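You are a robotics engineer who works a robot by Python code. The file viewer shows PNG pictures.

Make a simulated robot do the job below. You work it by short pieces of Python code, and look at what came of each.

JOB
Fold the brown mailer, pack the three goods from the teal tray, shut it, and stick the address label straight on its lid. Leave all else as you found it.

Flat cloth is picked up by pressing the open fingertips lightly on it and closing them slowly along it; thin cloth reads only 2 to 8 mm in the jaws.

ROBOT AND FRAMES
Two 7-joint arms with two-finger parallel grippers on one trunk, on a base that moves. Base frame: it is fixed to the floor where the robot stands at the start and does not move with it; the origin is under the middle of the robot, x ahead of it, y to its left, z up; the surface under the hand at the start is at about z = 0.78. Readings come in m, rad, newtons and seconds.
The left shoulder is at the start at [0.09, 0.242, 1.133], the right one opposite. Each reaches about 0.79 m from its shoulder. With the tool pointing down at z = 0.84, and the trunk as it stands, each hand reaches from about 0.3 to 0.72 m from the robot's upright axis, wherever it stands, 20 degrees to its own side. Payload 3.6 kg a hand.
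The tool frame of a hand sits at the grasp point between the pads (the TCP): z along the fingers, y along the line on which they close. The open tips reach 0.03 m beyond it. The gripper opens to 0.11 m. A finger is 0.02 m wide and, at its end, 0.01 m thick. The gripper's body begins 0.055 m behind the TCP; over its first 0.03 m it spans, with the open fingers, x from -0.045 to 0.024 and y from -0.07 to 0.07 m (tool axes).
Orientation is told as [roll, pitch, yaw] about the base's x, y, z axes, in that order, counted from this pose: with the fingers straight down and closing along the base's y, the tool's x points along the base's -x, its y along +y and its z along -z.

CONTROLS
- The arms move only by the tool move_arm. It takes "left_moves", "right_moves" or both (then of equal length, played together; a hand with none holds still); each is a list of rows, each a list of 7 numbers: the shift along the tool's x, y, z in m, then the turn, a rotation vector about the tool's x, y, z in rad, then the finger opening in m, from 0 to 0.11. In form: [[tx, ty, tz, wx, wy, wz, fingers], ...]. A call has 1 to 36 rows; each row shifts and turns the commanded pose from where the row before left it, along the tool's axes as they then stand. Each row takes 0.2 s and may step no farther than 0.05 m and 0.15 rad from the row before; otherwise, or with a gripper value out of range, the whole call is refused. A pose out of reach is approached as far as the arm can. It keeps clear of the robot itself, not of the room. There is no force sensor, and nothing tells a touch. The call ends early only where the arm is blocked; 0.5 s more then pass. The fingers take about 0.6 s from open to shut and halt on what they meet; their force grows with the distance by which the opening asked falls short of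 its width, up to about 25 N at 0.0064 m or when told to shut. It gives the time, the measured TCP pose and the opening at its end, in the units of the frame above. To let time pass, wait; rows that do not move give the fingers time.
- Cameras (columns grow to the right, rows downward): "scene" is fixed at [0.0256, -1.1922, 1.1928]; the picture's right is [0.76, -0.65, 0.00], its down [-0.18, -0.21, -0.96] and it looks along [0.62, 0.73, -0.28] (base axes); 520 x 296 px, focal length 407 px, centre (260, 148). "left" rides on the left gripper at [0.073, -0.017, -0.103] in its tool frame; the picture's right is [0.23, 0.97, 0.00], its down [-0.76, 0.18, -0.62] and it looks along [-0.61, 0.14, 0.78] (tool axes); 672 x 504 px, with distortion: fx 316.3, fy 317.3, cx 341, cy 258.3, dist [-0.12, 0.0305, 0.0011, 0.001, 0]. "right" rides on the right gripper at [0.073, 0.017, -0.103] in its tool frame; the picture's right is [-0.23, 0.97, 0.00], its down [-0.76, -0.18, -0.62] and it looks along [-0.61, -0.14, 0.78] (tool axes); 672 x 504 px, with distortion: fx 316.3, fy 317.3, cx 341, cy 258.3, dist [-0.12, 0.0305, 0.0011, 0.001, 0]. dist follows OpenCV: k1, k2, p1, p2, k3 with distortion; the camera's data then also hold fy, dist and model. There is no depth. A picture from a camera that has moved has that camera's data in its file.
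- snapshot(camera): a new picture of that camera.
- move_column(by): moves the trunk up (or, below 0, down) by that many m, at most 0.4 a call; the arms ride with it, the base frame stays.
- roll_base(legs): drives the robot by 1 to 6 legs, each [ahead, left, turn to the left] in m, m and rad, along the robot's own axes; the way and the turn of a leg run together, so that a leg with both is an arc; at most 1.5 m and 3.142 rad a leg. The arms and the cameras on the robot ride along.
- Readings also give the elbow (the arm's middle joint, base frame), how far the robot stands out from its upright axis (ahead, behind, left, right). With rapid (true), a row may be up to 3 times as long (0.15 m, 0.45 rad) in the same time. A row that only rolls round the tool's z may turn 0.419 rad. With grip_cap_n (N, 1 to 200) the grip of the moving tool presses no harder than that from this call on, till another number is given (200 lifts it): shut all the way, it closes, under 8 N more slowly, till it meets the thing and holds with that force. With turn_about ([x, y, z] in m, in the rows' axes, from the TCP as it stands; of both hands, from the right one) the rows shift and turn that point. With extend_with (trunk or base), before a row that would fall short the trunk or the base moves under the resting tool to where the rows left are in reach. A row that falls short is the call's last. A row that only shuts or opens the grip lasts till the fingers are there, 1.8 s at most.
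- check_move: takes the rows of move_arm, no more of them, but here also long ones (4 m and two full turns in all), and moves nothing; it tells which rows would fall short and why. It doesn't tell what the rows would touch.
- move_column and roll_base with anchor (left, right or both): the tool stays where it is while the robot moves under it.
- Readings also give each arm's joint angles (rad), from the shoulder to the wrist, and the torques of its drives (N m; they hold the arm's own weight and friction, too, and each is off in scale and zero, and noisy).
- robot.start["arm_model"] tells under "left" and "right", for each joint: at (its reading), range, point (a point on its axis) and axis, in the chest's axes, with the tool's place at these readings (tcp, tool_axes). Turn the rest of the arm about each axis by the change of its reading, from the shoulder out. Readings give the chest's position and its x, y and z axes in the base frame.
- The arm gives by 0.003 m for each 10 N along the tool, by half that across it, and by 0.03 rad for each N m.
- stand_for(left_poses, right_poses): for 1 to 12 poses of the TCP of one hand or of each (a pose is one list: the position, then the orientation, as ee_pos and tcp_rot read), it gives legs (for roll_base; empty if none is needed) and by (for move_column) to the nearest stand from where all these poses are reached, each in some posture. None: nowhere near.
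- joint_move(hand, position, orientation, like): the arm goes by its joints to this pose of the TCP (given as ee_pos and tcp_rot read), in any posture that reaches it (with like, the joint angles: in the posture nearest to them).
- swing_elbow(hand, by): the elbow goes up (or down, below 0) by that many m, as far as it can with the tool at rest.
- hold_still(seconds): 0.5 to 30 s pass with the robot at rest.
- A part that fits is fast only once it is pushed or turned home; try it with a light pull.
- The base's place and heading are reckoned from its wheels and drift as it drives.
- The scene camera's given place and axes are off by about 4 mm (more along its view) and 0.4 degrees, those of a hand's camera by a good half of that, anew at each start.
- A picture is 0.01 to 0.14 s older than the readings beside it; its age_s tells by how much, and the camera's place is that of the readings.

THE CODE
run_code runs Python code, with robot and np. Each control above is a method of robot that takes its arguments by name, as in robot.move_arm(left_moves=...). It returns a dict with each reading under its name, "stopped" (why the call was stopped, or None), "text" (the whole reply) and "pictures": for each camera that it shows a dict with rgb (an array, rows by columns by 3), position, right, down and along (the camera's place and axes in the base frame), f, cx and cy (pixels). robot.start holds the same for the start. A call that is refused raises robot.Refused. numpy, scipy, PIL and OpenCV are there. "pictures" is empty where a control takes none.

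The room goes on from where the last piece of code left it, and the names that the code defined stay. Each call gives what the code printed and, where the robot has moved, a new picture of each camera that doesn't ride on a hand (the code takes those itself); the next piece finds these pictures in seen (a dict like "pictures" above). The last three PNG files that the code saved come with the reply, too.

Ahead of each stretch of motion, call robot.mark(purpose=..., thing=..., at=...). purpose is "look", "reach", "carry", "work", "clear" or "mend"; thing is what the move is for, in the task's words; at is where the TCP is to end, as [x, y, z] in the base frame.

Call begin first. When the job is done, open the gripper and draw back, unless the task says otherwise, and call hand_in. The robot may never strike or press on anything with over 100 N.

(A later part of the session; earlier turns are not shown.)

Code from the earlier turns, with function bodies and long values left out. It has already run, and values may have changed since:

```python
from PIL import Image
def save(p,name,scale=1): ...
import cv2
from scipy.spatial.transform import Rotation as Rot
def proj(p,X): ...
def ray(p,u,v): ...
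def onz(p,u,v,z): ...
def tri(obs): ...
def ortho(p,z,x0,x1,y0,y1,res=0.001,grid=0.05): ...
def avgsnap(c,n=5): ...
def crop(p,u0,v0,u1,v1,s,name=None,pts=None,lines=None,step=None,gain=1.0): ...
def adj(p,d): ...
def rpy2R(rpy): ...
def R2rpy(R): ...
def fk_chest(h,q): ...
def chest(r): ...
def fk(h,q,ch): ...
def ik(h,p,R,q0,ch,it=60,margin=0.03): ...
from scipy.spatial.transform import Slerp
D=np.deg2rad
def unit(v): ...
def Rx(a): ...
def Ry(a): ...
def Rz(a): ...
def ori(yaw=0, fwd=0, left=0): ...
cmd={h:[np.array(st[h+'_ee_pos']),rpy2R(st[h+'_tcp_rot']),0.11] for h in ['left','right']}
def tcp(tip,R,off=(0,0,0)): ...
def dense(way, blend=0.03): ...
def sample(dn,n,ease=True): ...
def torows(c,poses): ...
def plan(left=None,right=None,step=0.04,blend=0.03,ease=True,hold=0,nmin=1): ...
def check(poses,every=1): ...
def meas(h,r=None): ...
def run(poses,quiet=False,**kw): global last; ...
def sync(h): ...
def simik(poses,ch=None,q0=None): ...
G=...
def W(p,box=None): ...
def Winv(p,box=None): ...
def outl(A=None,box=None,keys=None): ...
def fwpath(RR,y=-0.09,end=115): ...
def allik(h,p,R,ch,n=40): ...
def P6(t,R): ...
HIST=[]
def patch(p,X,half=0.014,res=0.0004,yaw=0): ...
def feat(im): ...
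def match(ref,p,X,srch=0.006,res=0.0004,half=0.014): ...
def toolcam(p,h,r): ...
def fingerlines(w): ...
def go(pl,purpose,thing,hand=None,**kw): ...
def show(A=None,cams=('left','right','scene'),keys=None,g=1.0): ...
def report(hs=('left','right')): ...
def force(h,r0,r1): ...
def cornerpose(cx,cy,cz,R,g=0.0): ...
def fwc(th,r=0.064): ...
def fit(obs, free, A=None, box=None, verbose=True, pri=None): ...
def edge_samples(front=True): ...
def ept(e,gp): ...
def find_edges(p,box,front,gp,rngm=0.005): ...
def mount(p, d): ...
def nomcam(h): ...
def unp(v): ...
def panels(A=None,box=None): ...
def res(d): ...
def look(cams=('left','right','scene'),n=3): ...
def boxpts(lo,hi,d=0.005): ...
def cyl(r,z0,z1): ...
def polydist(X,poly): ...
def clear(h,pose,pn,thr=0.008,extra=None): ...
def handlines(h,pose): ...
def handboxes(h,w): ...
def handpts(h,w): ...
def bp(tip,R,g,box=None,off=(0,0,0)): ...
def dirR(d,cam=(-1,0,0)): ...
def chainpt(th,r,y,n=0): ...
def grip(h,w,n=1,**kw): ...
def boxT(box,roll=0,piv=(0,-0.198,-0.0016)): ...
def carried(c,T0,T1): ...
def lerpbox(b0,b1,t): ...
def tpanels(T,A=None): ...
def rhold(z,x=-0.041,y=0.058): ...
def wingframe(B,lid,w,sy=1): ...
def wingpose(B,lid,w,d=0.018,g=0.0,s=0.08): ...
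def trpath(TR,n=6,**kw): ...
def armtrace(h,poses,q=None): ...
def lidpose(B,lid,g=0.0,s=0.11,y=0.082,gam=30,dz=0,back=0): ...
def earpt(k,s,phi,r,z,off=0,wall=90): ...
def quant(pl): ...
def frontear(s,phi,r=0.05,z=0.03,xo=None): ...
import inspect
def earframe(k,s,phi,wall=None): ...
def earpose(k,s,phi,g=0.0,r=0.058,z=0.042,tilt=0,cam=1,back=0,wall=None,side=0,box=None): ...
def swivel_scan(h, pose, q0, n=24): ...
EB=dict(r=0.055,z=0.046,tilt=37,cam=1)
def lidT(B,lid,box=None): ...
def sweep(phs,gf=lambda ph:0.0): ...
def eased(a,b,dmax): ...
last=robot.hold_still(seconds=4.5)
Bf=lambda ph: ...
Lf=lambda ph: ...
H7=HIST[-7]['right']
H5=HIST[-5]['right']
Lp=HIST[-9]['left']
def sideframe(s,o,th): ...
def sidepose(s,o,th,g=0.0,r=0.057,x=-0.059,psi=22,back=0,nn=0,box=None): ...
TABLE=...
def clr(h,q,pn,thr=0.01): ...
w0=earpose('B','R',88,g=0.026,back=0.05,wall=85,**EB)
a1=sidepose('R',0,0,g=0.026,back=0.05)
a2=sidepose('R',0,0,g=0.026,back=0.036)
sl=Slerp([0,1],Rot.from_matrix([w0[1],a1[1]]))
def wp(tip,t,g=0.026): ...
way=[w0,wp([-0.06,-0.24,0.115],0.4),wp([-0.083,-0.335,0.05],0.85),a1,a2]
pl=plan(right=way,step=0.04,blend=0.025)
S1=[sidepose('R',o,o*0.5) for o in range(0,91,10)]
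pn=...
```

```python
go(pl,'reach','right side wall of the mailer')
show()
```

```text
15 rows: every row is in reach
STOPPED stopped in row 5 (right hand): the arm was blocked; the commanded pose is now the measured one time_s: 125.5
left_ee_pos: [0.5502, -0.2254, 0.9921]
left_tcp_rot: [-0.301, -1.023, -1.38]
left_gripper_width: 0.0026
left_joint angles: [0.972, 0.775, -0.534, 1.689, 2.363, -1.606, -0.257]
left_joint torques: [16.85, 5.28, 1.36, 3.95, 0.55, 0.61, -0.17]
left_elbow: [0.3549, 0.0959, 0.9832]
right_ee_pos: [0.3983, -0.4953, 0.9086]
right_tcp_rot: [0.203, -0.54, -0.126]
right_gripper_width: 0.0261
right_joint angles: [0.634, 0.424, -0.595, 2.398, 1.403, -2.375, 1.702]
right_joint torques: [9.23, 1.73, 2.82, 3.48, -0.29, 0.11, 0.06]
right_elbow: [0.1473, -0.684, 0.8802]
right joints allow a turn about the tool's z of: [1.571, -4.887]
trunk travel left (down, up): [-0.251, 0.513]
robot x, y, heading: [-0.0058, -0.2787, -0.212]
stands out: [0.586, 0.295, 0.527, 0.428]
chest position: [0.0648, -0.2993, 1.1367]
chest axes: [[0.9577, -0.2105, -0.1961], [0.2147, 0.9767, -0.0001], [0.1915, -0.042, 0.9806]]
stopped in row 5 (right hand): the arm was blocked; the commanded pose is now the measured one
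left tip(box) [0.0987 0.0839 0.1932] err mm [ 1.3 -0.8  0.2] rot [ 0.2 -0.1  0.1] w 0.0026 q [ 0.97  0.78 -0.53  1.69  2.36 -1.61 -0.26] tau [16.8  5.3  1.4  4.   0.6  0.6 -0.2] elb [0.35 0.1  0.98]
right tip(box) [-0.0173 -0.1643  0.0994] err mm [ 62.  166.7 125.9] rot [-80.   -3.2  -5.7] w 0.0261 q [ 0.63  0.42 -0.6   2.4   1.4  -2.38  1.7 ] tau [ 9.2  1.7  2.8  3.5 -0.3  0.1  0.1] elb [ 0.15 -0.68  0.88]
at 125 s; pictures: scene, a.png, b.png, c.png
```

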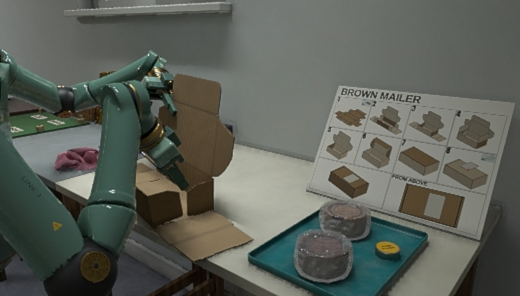

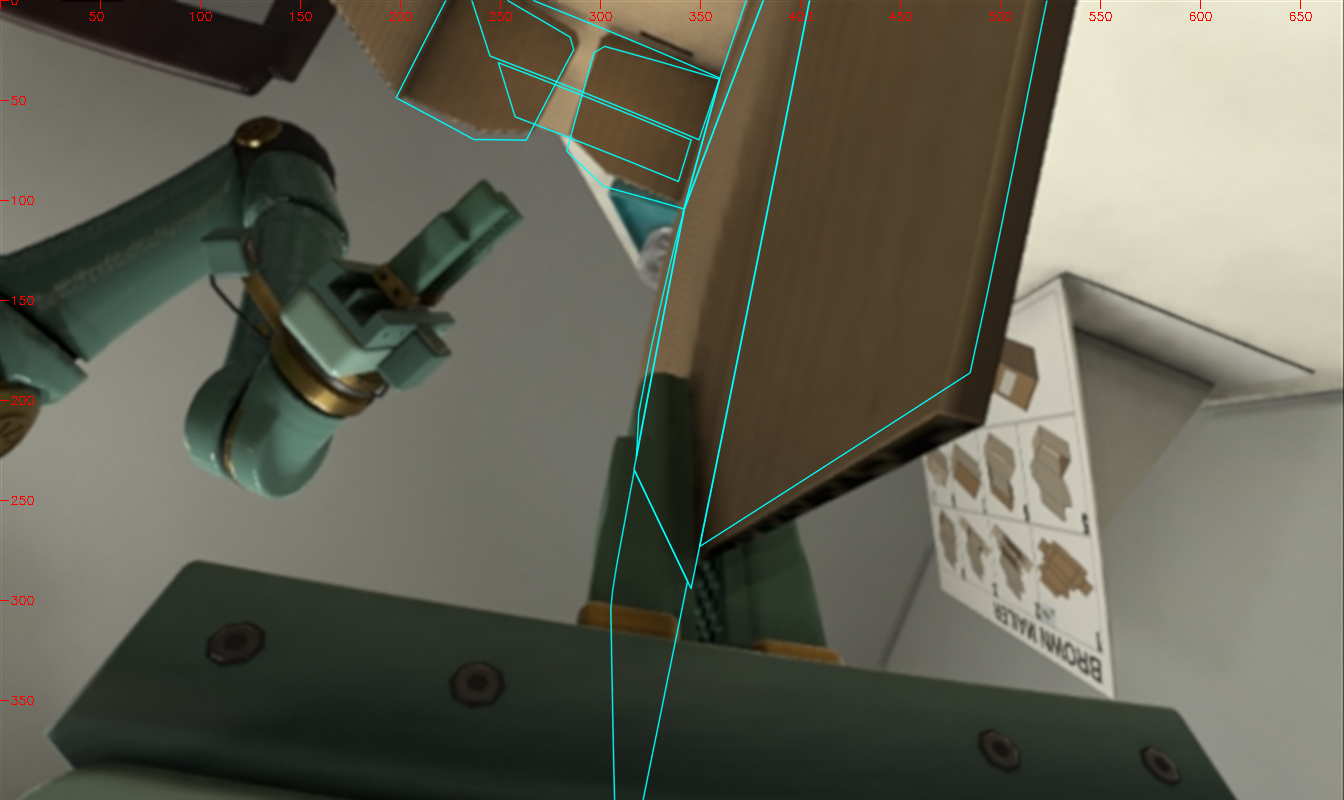

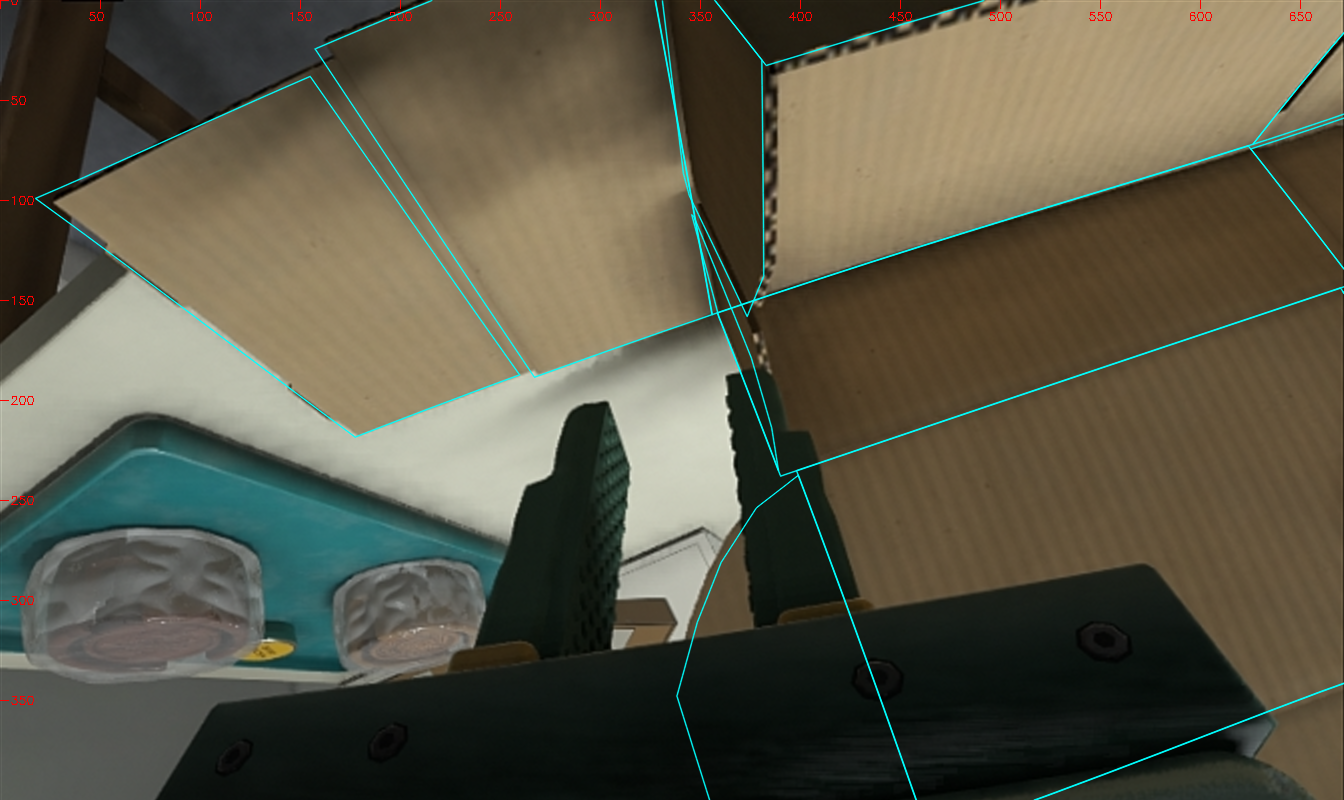

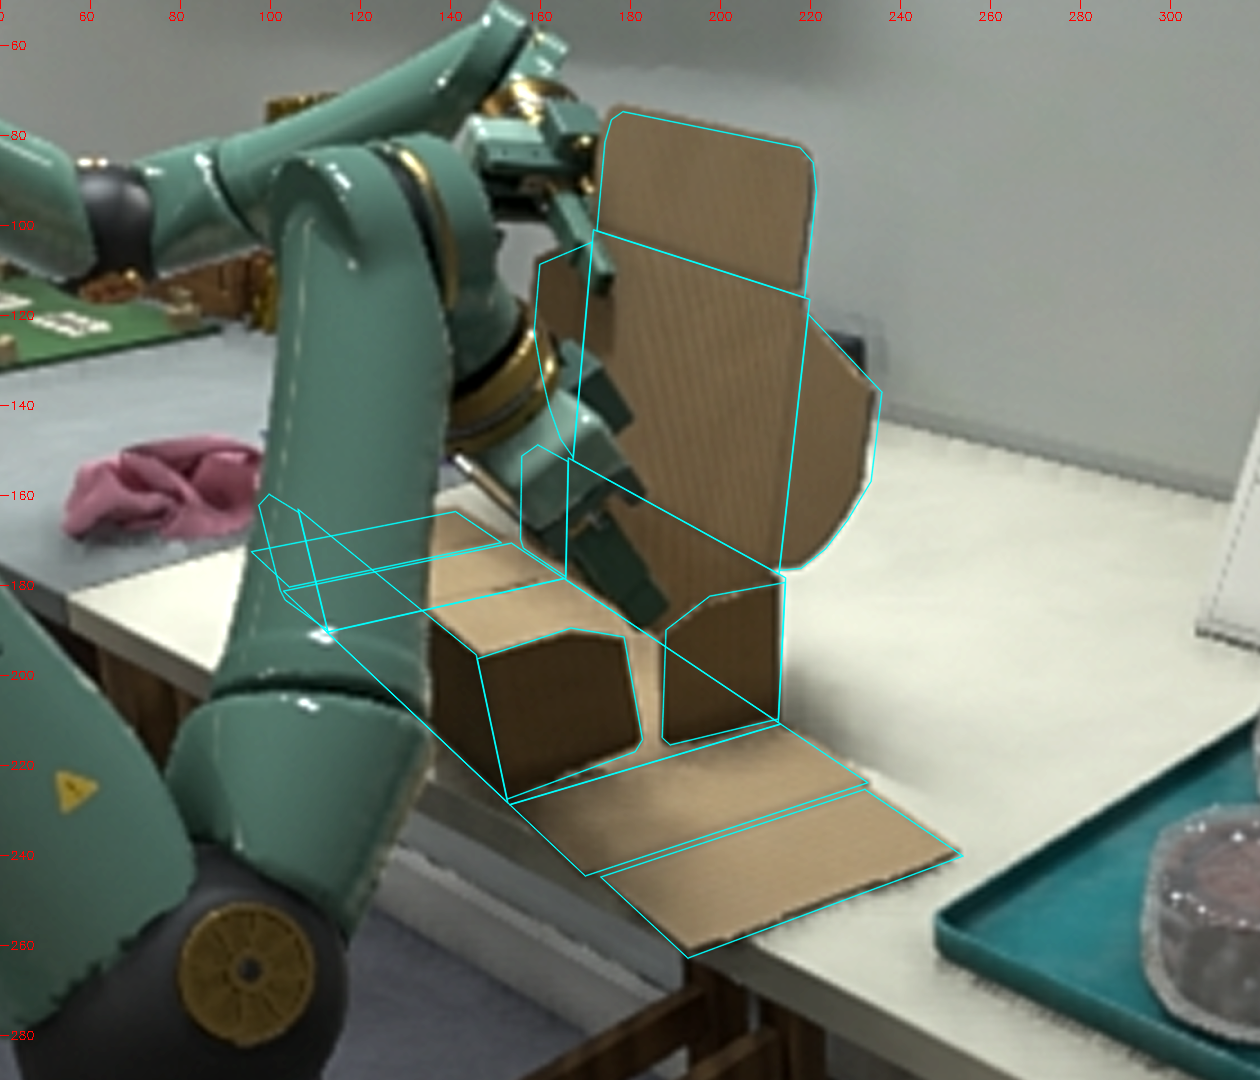

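```python
sync('right')
Ls_=[h_['left'] for h_ in HIST if 'left' in h_]
for i,(k,nm) in enumerate(((-11,'a.png'),(-10,'b.png'),(-1,'c.png'))):
    crop(Ls_[k],0,0,260,110,5,nm,gain=1.8);print(k,Ls_[k]['position'].round(3))
for z in (0.45,0.55,0.7,0.85): print(z,onz(Ls_[-1],127,47,z).round(3),onz(Ls_[-1],10,8,z).round(3))
```

```text
-11 [ 0.539 -0.099  0.977]
-10 [ 0.563 -0.107  0.979]
-1 [ 0.539 -0.105  0.984]
0.45 [-0.872 -1.965  0.45 ] [-1.658 -2.057  0.45 ]
0.55 [-0.607 -1.617  0.55 ] [-1.246 -1.691  0.55 ]
0.7 [-0.211 -1.094  0.7  ] [-0.629 -1.142  0.7  ]
0.85 [ 0.185 -0.571  0.85 ] [-0.011 -0.594  0.85 ]
at 125 s; pictures: a.png, b.png, c.png
```

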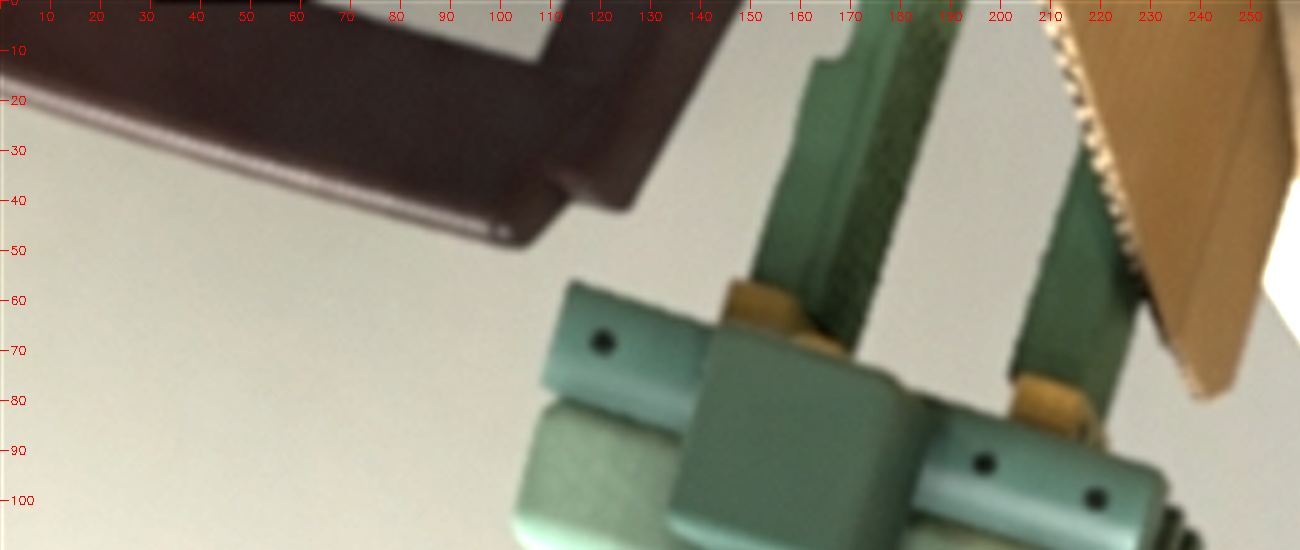

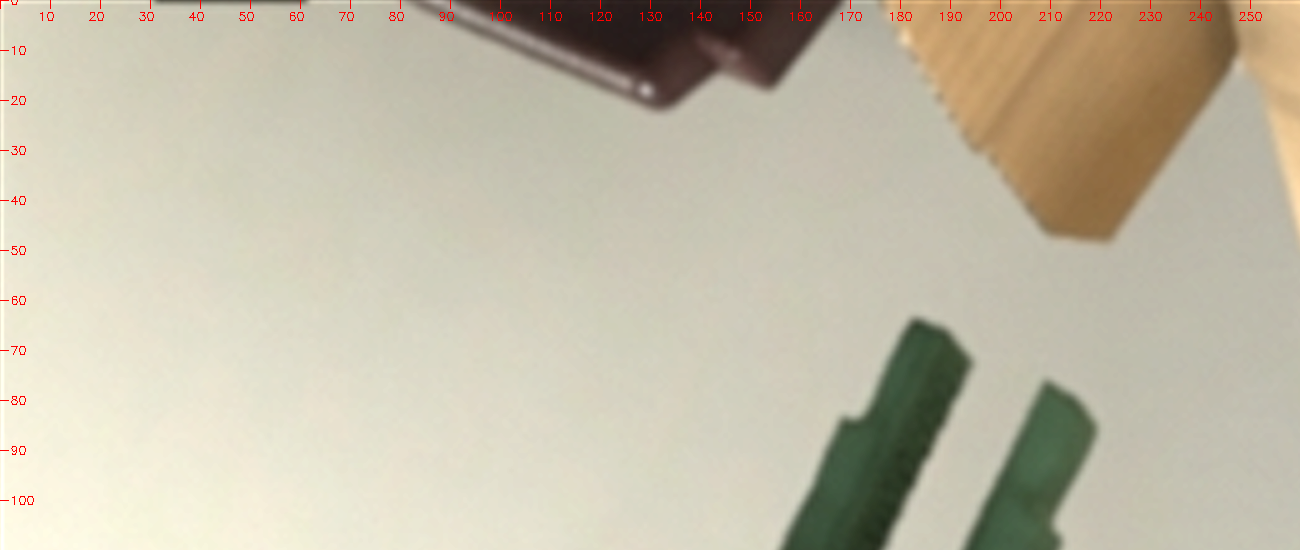

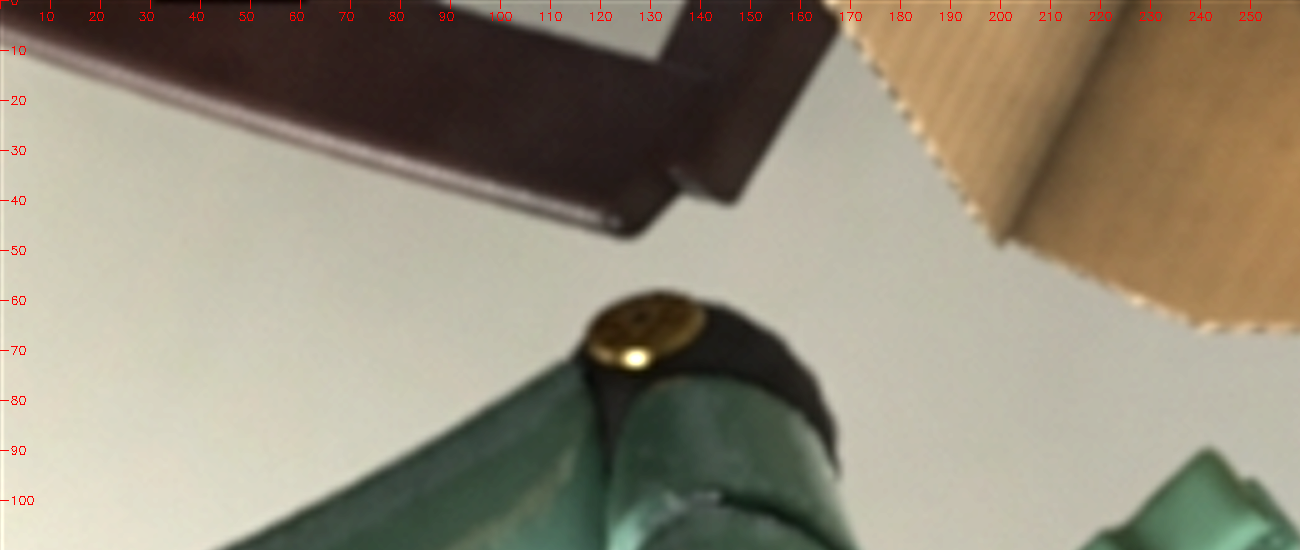

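```python
X=np.array([0.08,-0.72,0.80])
cands=[]
for i,h_ in enumerate(HIST):
    for c_,p_ in h_.items():
        d=(X-p_['position']);
        if d@p_['along']>0.25*np.linalg.norm(d):
            u,v=proj(p_,X)[0]
            if c_!='scene' and -30<u<700 and -30<v<330: cands.append((i,c_,p_['position'].round(2).tolist(),round(u),round(v)))
for c_ in cands: print(c_)
print(len(HIST))
```

```text
(24, 'left', [0.49, -0.06, 0.84], 230, 16)
(26, 'left', [0.54, -0.1, 0.98], 114, 43)
(28, 'left', [0.54, -0.1, 0.98], 109, 47)
(29, 'left', [0.54, -0.1, 0.98], 109, 47)
(30, 'left', [0.54, -0.1, 0.98], 109, 47)
(31, 'left', [0.54, -0.1, 0.98], 109, 47)
(32, 'left', [0.56, -0.11, 0.98], 136, 19)
(33, 'left', [0.56, -0.11, 0.98], 136, 19)
(34, 'left', [0.56, -0.11, 0.98], 136, 19)
(35, 'left', [0.56, -0.11, 0.98], 139, 20)
(36, 'left', [0.56, -0.11, 0.98], 139, 19)
(37, 'left', [0.56, -0.11, 0.98], 139, 19)
(38, 'left', [0.57, -0.11, 0.98], 156, 8)
(39, 'left', [0.59, -0.11, 0.97], 187, -24)
(39, 'right', [0.46, -0.28, 0.89], -17, 293)
(40, 'left', [0.54, -0.11, 0.98], 131, 44)
(41, 'left', [0.54, -0.1, 0.98], 132, 45)
42
at 125 s; pictures: none, as the robot has not moved
```

```python
def whole(p,name,g=1.6,s=2): crop(p,0,0,672,504,s,name,gain=g)
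whole(HIST[24]['left'],'a.png');whole(HIST[34]['right'],'b.png',2.2);whole(HIST[36]['right'],'c.png',2.2)
```

```text
at 125 s; pictures: a.png, b.png, c.png
```

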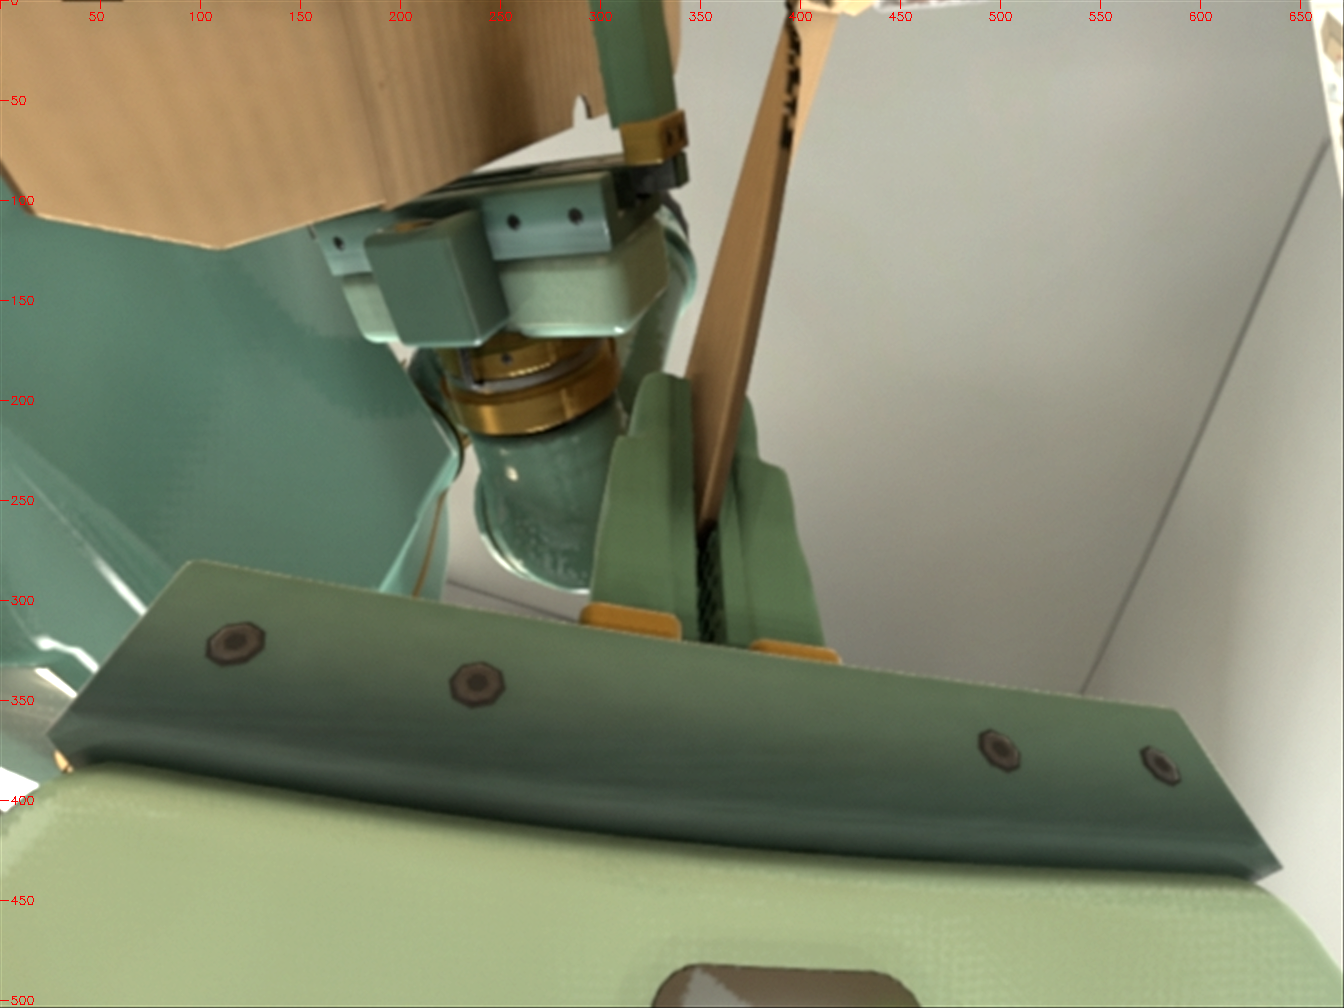

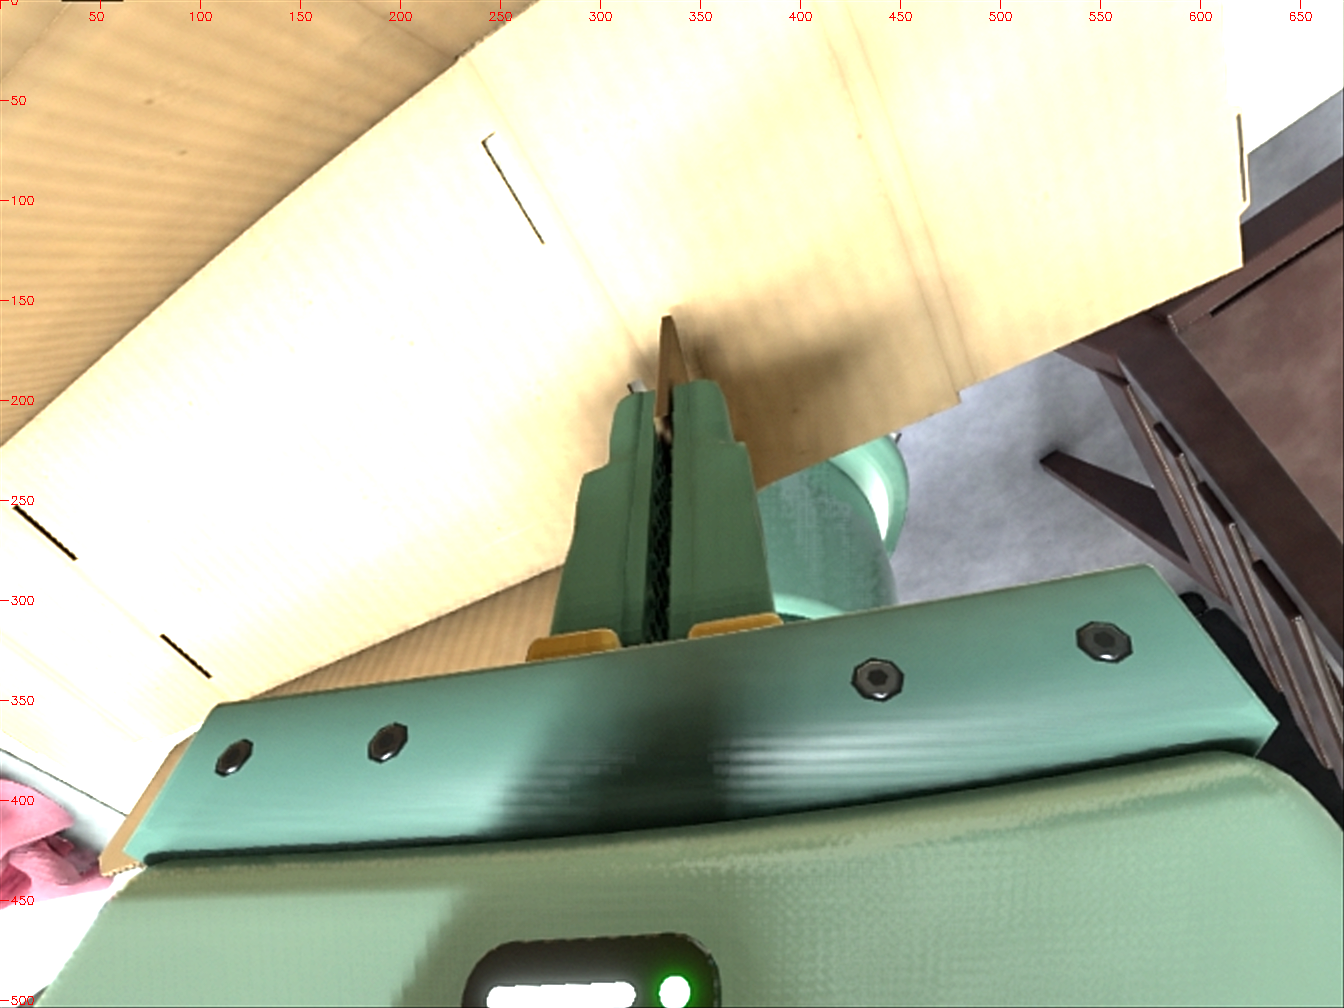

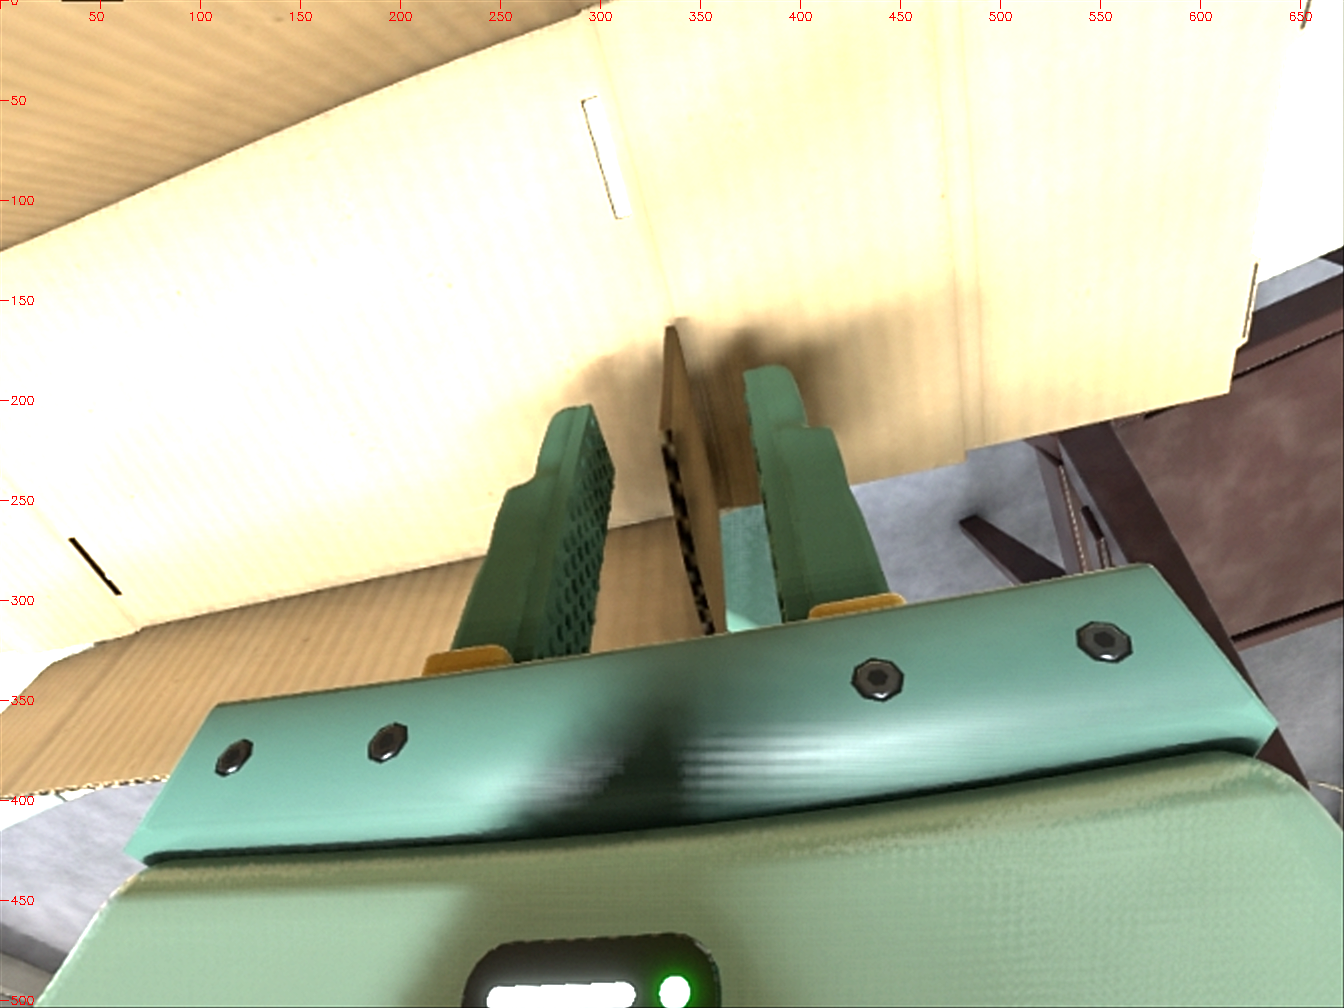

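```python
H34=HIST[34]['right'];H36=HIST[36]['right'];L41=HIST[41]['left'];L40=HIST[40]['left']
for Hh,a,b in ((H34,(571,168),(672,308)),(H36,(543,214),(622,335))):
    n=np.cross(ray(Hh,*a),ray(Hh,*b))
    for nm,uv in (('post top',(141,37)),('rail end',(125,46))):
        d=ray(L41,*uv);t=((Hh['position']-L41['position'])@n)/(d@n);print(nm,(L41['position']+t*d).round(3))
print(tri([(HIST[31]['left'],100,46.3),(HIST[32]['left'],128.8,17.8),(L41,123,44.5)]))
crop(L40,60,0,200,80,8,'a.png',gain=1.8);crop(L41,60,0,200,80,8,'b.png',gain=1.8)
print(L40['position'],L41['position'],L40['along'],L41['along'])
```

```text
post top [ 0.129 -0.669  0.798]
rail end [ 0.105 -0.672  0.82 ]
post top [ 0.101 -0.708  0.785]
rail end [ 0.067 -0.721  0.806]
(array([ 0.02609879, -0.76873204,  0.79046368]), [array([-0.2, -0.3]), array([-0.2,  0.5]), array([ 0.4, -0.2])])
[ 0.53895848 -0.10541341  0.98243521] [ 0.53855348 -0.10471115  0.98362402] [ 0.09768907 -0.98911839  0.1100752 ] [ 0.09648884 -0.98942303  0.10827953]
at 125 s; pictures: a.png, b.png
```

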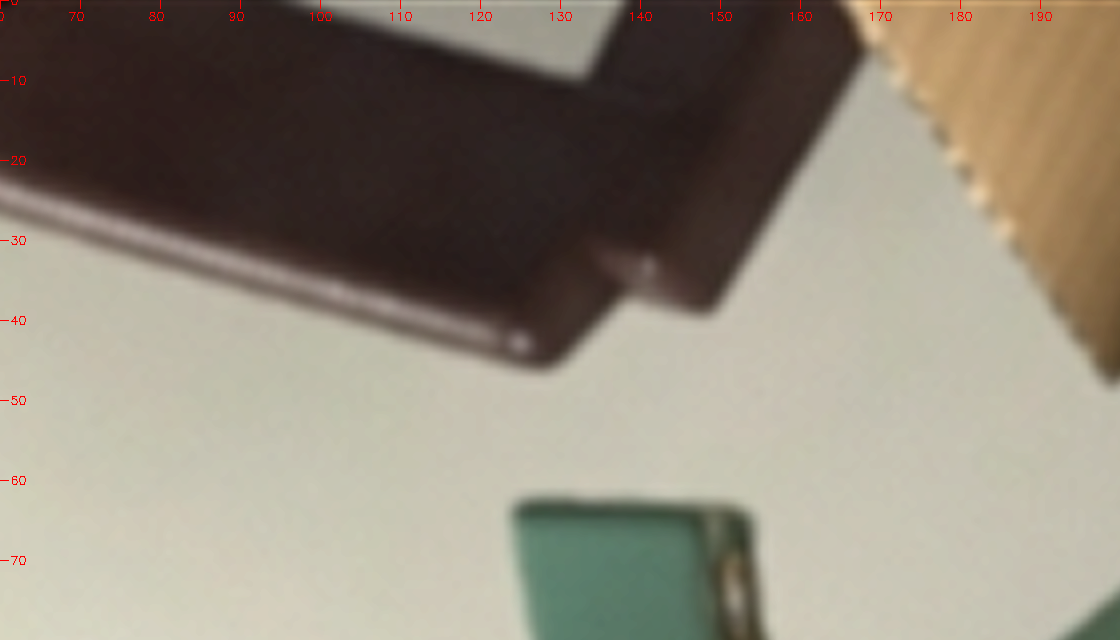

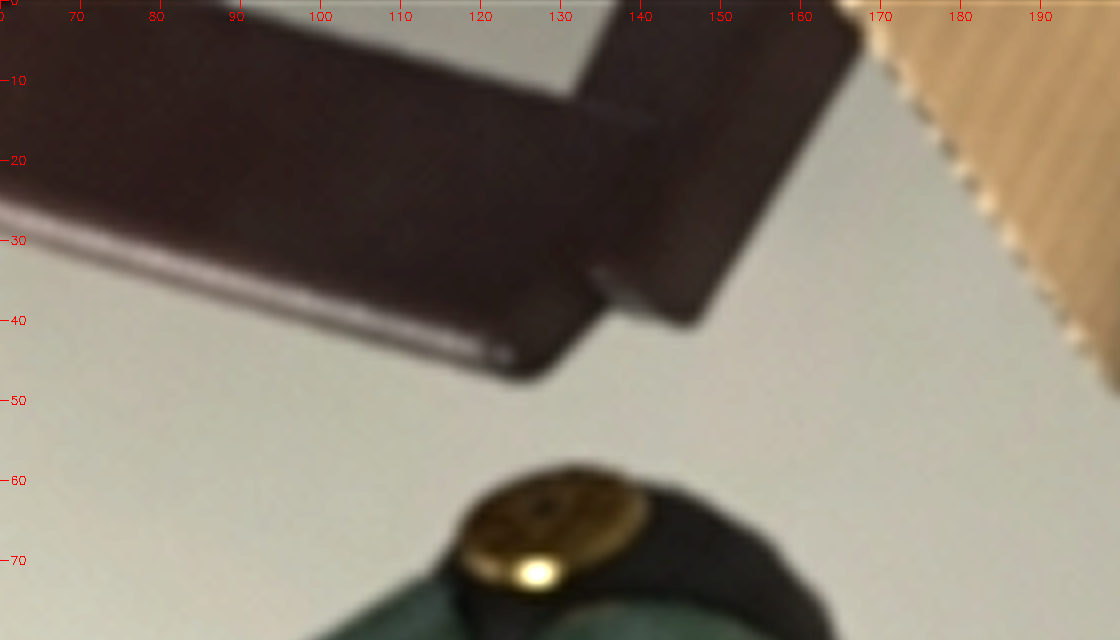

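```python
def shift(pa,pb,u0,v0,u1,v1):
    a=cv2.cvtColor(pa['rgb'].astype(np.uint8),cv2.COLOR_RGB2GRAY).astype(np.float32);b=cv2.cvtColor(pb['rgb'].astype(np.uint8),cv2.COLOR_RGB2GRAY).astype(np.float32)
    Mw=np.float32([[1,0,u0],[0,1,v0]]);cc,Mw=cv2.findTransformECC(a[v0:v1,u0:u1].copy(),b,Mw,cv2.MOTION_TRANSLATION,(3,100,1e-6),None,1)
    return (Mw[:,2]-[u0,v0]).round(2),round(cc,3)
for nm,bx in dict(chair=(95,3,160,54),card=(475,285,550,345),cardtop=(520,120,620,200),tray=(300,92,335,130)).items(): print(nm,shift(L40,L41,*bx))
q=np.array(last['right_joint angles']);pp,RR_,pts,axs=fk('right',q,chest(last));print(np.round(pts,3))
```

```text
chair (array([-2.  ,  1.86]), 0.996)
card (array([-0.11,  0.31]), 0.996)
cardtop (array([-0.63,  0.55]), 0.999)
tray (array([-0.26,  1.26]), 0.995)
[[ 0.046 -0.473  1.133]
 [ 0.031 -0.539  1.133]
 [ 0.058 -0.585  1.056]
 [ 0.149 -0.681  0.88 ]
 [ 0.214 -0.631  0.931]
 [ 0.296 -0.52   1.069]
 [ 0.325 -0.512  1.023]]
at 125 s; pictures: none, as the robot has not moved
```

```python
print('rail',onz(L41,125,47,0.815).round(3),onz(L41,0,9,0.815).round(3))
def scoop(s,o,th,pitch,h=0.024,x=-0.059,psi=8,extra=0.0,g=None,back=0,drop=0,box=None):
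    # free edge of the inner wall lies on the outer finger's pad, h from its tip; hand pitched by 'pitch'
    p2,u,n,_=sideframe(s,o,th);ex=np.array([1.,0,0]);sy=1 if s=='L' else -1
    uh=np.array([0,sy*np.cos(D(pitch)),np.sin(D(pitch))]);nh=np.array([0,-sy*np.sin(D(pitch)),np.cos(D(pitch))])
    al=pitch-(o+th);need=(h+0.002)*np.tan(D(al))+0.0026+extra
    gg=need if g is None else g;w=max(gg,0.0026)
    edge=p2+u*G['hi']-0.0013*n
    tip=edge-uh*h+nh*(w/2-drop)+ex*x;d=-uh*np.cos(D(psi))+ex*np.sin(D(psi))
    return bp(tip-back*d,dirR(d,-ex),gg,box=box)
PIT=45
a1=scoop('R',0,0,PIT,g=0.042,drop=0.006,back=0.045);a2=scoop('R',0,0,PIT,g=0.042,drop=0.006)
print(clr('right',a2,panels(),0.02))
qq=np.array(last['right_joint angles'])
for nm,q in [('a1',a1),('a2',a2)]+[('s%d'%o,scoop('R',o,o/2,PIT,extra=0.004)) for o in (15,30)]+[('p%d'%o,sidepose('R',o,o/2,psi=8)) for o in (45,60,75,90)]:
    qq,e=ik('right',q[0],q[1],qq,chest(last));sol=swivel_scan('right',q,qq,30)
    el=[fk('right',s_,chest(last))[2][3] for s_ in sol]
    k=int(np.argmin([abs(e_[2]-1.05) for e_ in el]));qq=sol[k]
    print(nm,'elbow z range',round(min(e_[2] for e_ in el),2),round(max(e_[2] for e_ in el),2),'q',qq.round(2),el[k].round(2))
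r=robot.check_move(right_moves=torows(cmd['right'],[a1,a2]));print(r.keys(),r['text'])
```

```text
rail [ 0.086 -0.697  0.815] [-0.209 -0.755  0.815]
{'fP-iR': 5, 'fP-tabletop': 9, 'fM-iR': 8, 'fM-tabletop': 16, 'body-tabletop': 15}
a1 elbow z range 0.85 1.14 q [ 0.87  1.28 -1.07  1.83  2.36 -1.12  0.37] [ 0.05 -0.84  1.05]
a2 elbow z range 0.83 1.13 q [ 1.05  1.21 -1.37  1.82  2.31 -0.94  0.32] [ 0.08 -0.84  1.05]
s15 elbow z range 0.84 1.16 q [ 0.93  1.25 -1.09  1.93  2.27 -1.09  0.52] [ 0.06 -0.84  1.05]
s30 elbow z range 0.85 1.18 q [ 0.95  1.24 -0.99  2.04  2.24 -1.16  0.73] [ 0.06 -0.84  1.05]
p45 elbow z range 0.9 1.25 q [ 1.21  1.05 -1.05  2.24  1.97 -1.62  1.47] [ 0.13 -0.82  1.05]
p60 elbow z range 1.0 1.35 q [ 1.42  0.65 -1.19  2.25  2.17 -2.33  2.19] [ 0.24 -0.76  1.05]
p75 elbow z range 1.1 1.37 q [ 1.65  0.27 -1.5   2.06  2.63 -2.83  2.84] [ 0.32 -0.66  1.1 ]
p90 elbow z range 1.15 1.27 q [ 1.86 -0.14 -1.86  1.73  2.82 -2.83  2.9 ] [ 0.34 -0.54  1.15]
dict_keys(['stopped', 'text', 'every row is in reach', 'pictures']) every row is in reach
at 125 s; pictures: scene
```

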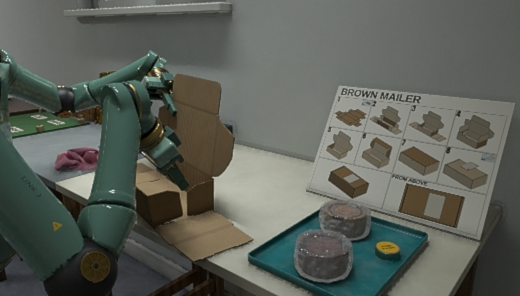

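```python
robot.mark(purpose='mend',thing='right elbow away from the chair',at=[float(x) for x in cmd['right'][0]])
last=robot.swing_elbow(hand='right',by=0.2);print(last['stopped'],last['right_elbow'],last['right_joint angles']);sync('right')
a1=scoop('R',0,0,PIT,g=0.042,drop=0.006,back=0.05)
sl=Slerp([0,1],Rot.from_matrix([cmd['right'][1],a1[1]]))
way=[wp([-0.055,-0.27,0.095],0.65,0.04),a1]
pl=plan(right=way,step=0.035,blend=0.025)
pn=panels()
for i,q in enumerate(pl['right']): print(i,Winv(q[0]+0.03*q[1][:,2]).round(3),clr('right',q,pn))
armtrace('right',pl['right'])
```

```text
None [0.2039, -0.7929, 1.081] [1.527, 0.834, -1.592, 2.393, 1.251, -1.555, 1.95]
0 [-0.022 -0.176  0.098] {}
1 [-0.03  -0.201  0.097] {}
2 [-0.039 -0.225  0.096] {}
3 [-0.048 -0.249  0.095] {}
4 [-0.055 -0.272  0.087] {}
5 [-0.06  -0.289  0.061] {}
6 [-0.064 -0.303  0.038] {}
7 [-0.066 -0.31   0.026] {}
[ 1.51  0.91 -1.57  2.39  1.27 -1.45  1.84] 0.0 elb [ 0.18 -0.81  1.08] wr [ 0.3  -0.54  1.07]
[ 1.49  1.06 -1.54  2.37  1.35 -1.25  1.62] 0.0001 elb [ 0.14 -0.83  1.09] wr [ 0.3  -0.59  1.07]
[ 1.48  1.19 -1.52  2.33  1.5  -1.09  1.36] 0.0002 elb [ 0.11 -0.84  1.1 ] wr [ 0.3  -0.63  1.07]
[ 1.46  1.29 -1.51  2.26  1.72 -0.99  1.08] 0.0 elb [ 0.08 -0.85  1.1 ] wr [ 0.3  -0.67  1.06]
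[ 1.43  1.35 -1.52  2.16  1.97 -0.95  0.8 ] 0.0002 elb [ 0.06 -0.85  1.11] wr [ 0.3  -0.71  1.05]
[ 1.36  1.36 -1.53  2.03  2.19 -0.94  0.53] 0.0001 elb [ 0.05 -0.85  1.1 ] wr [ 0.31 -0.75  1.01]
[ 1.29  1.33 -1.54  1.9   2.38 -0.97  0.33] 0.0 elb [ 0.06 -0.85  1.09] wr [ 0.31 -0.77  0.98]
[ 1.26  1.32 -1.54  1.83  2.47 -1.    0.24] 0.0 elb [ 0.06 -0.85  1.08] wr [ 0.32 -0.78  0.96]
at 127 s; pictures: scene
```

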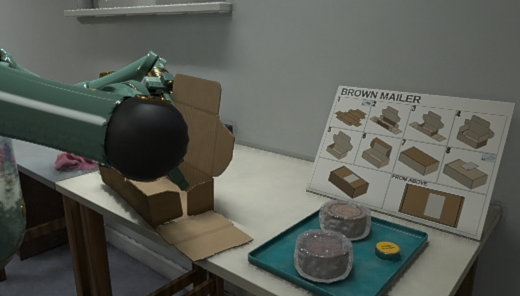

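```python
go(pl,'reach','right side wall of the mailer')
show()
```

```text
8 rows: every row is in reach
t 129.4
right tip(box) [-0.0675 -0.3088  0.025 ] err mm [-1.6  1.1 -1.2] rot [ 0.1 -0.  -0.2] w 0.0423 q [ 1.21  1.32 -1.49  1.84  2.46 -1.    0.25] tau [9.7 6.4 6.  1.8 0.5 0.2 0.1] elb [ 0.06 -0.85  1.08]
at 129 s; pictures: scene, a.png, b.png, c.png
```

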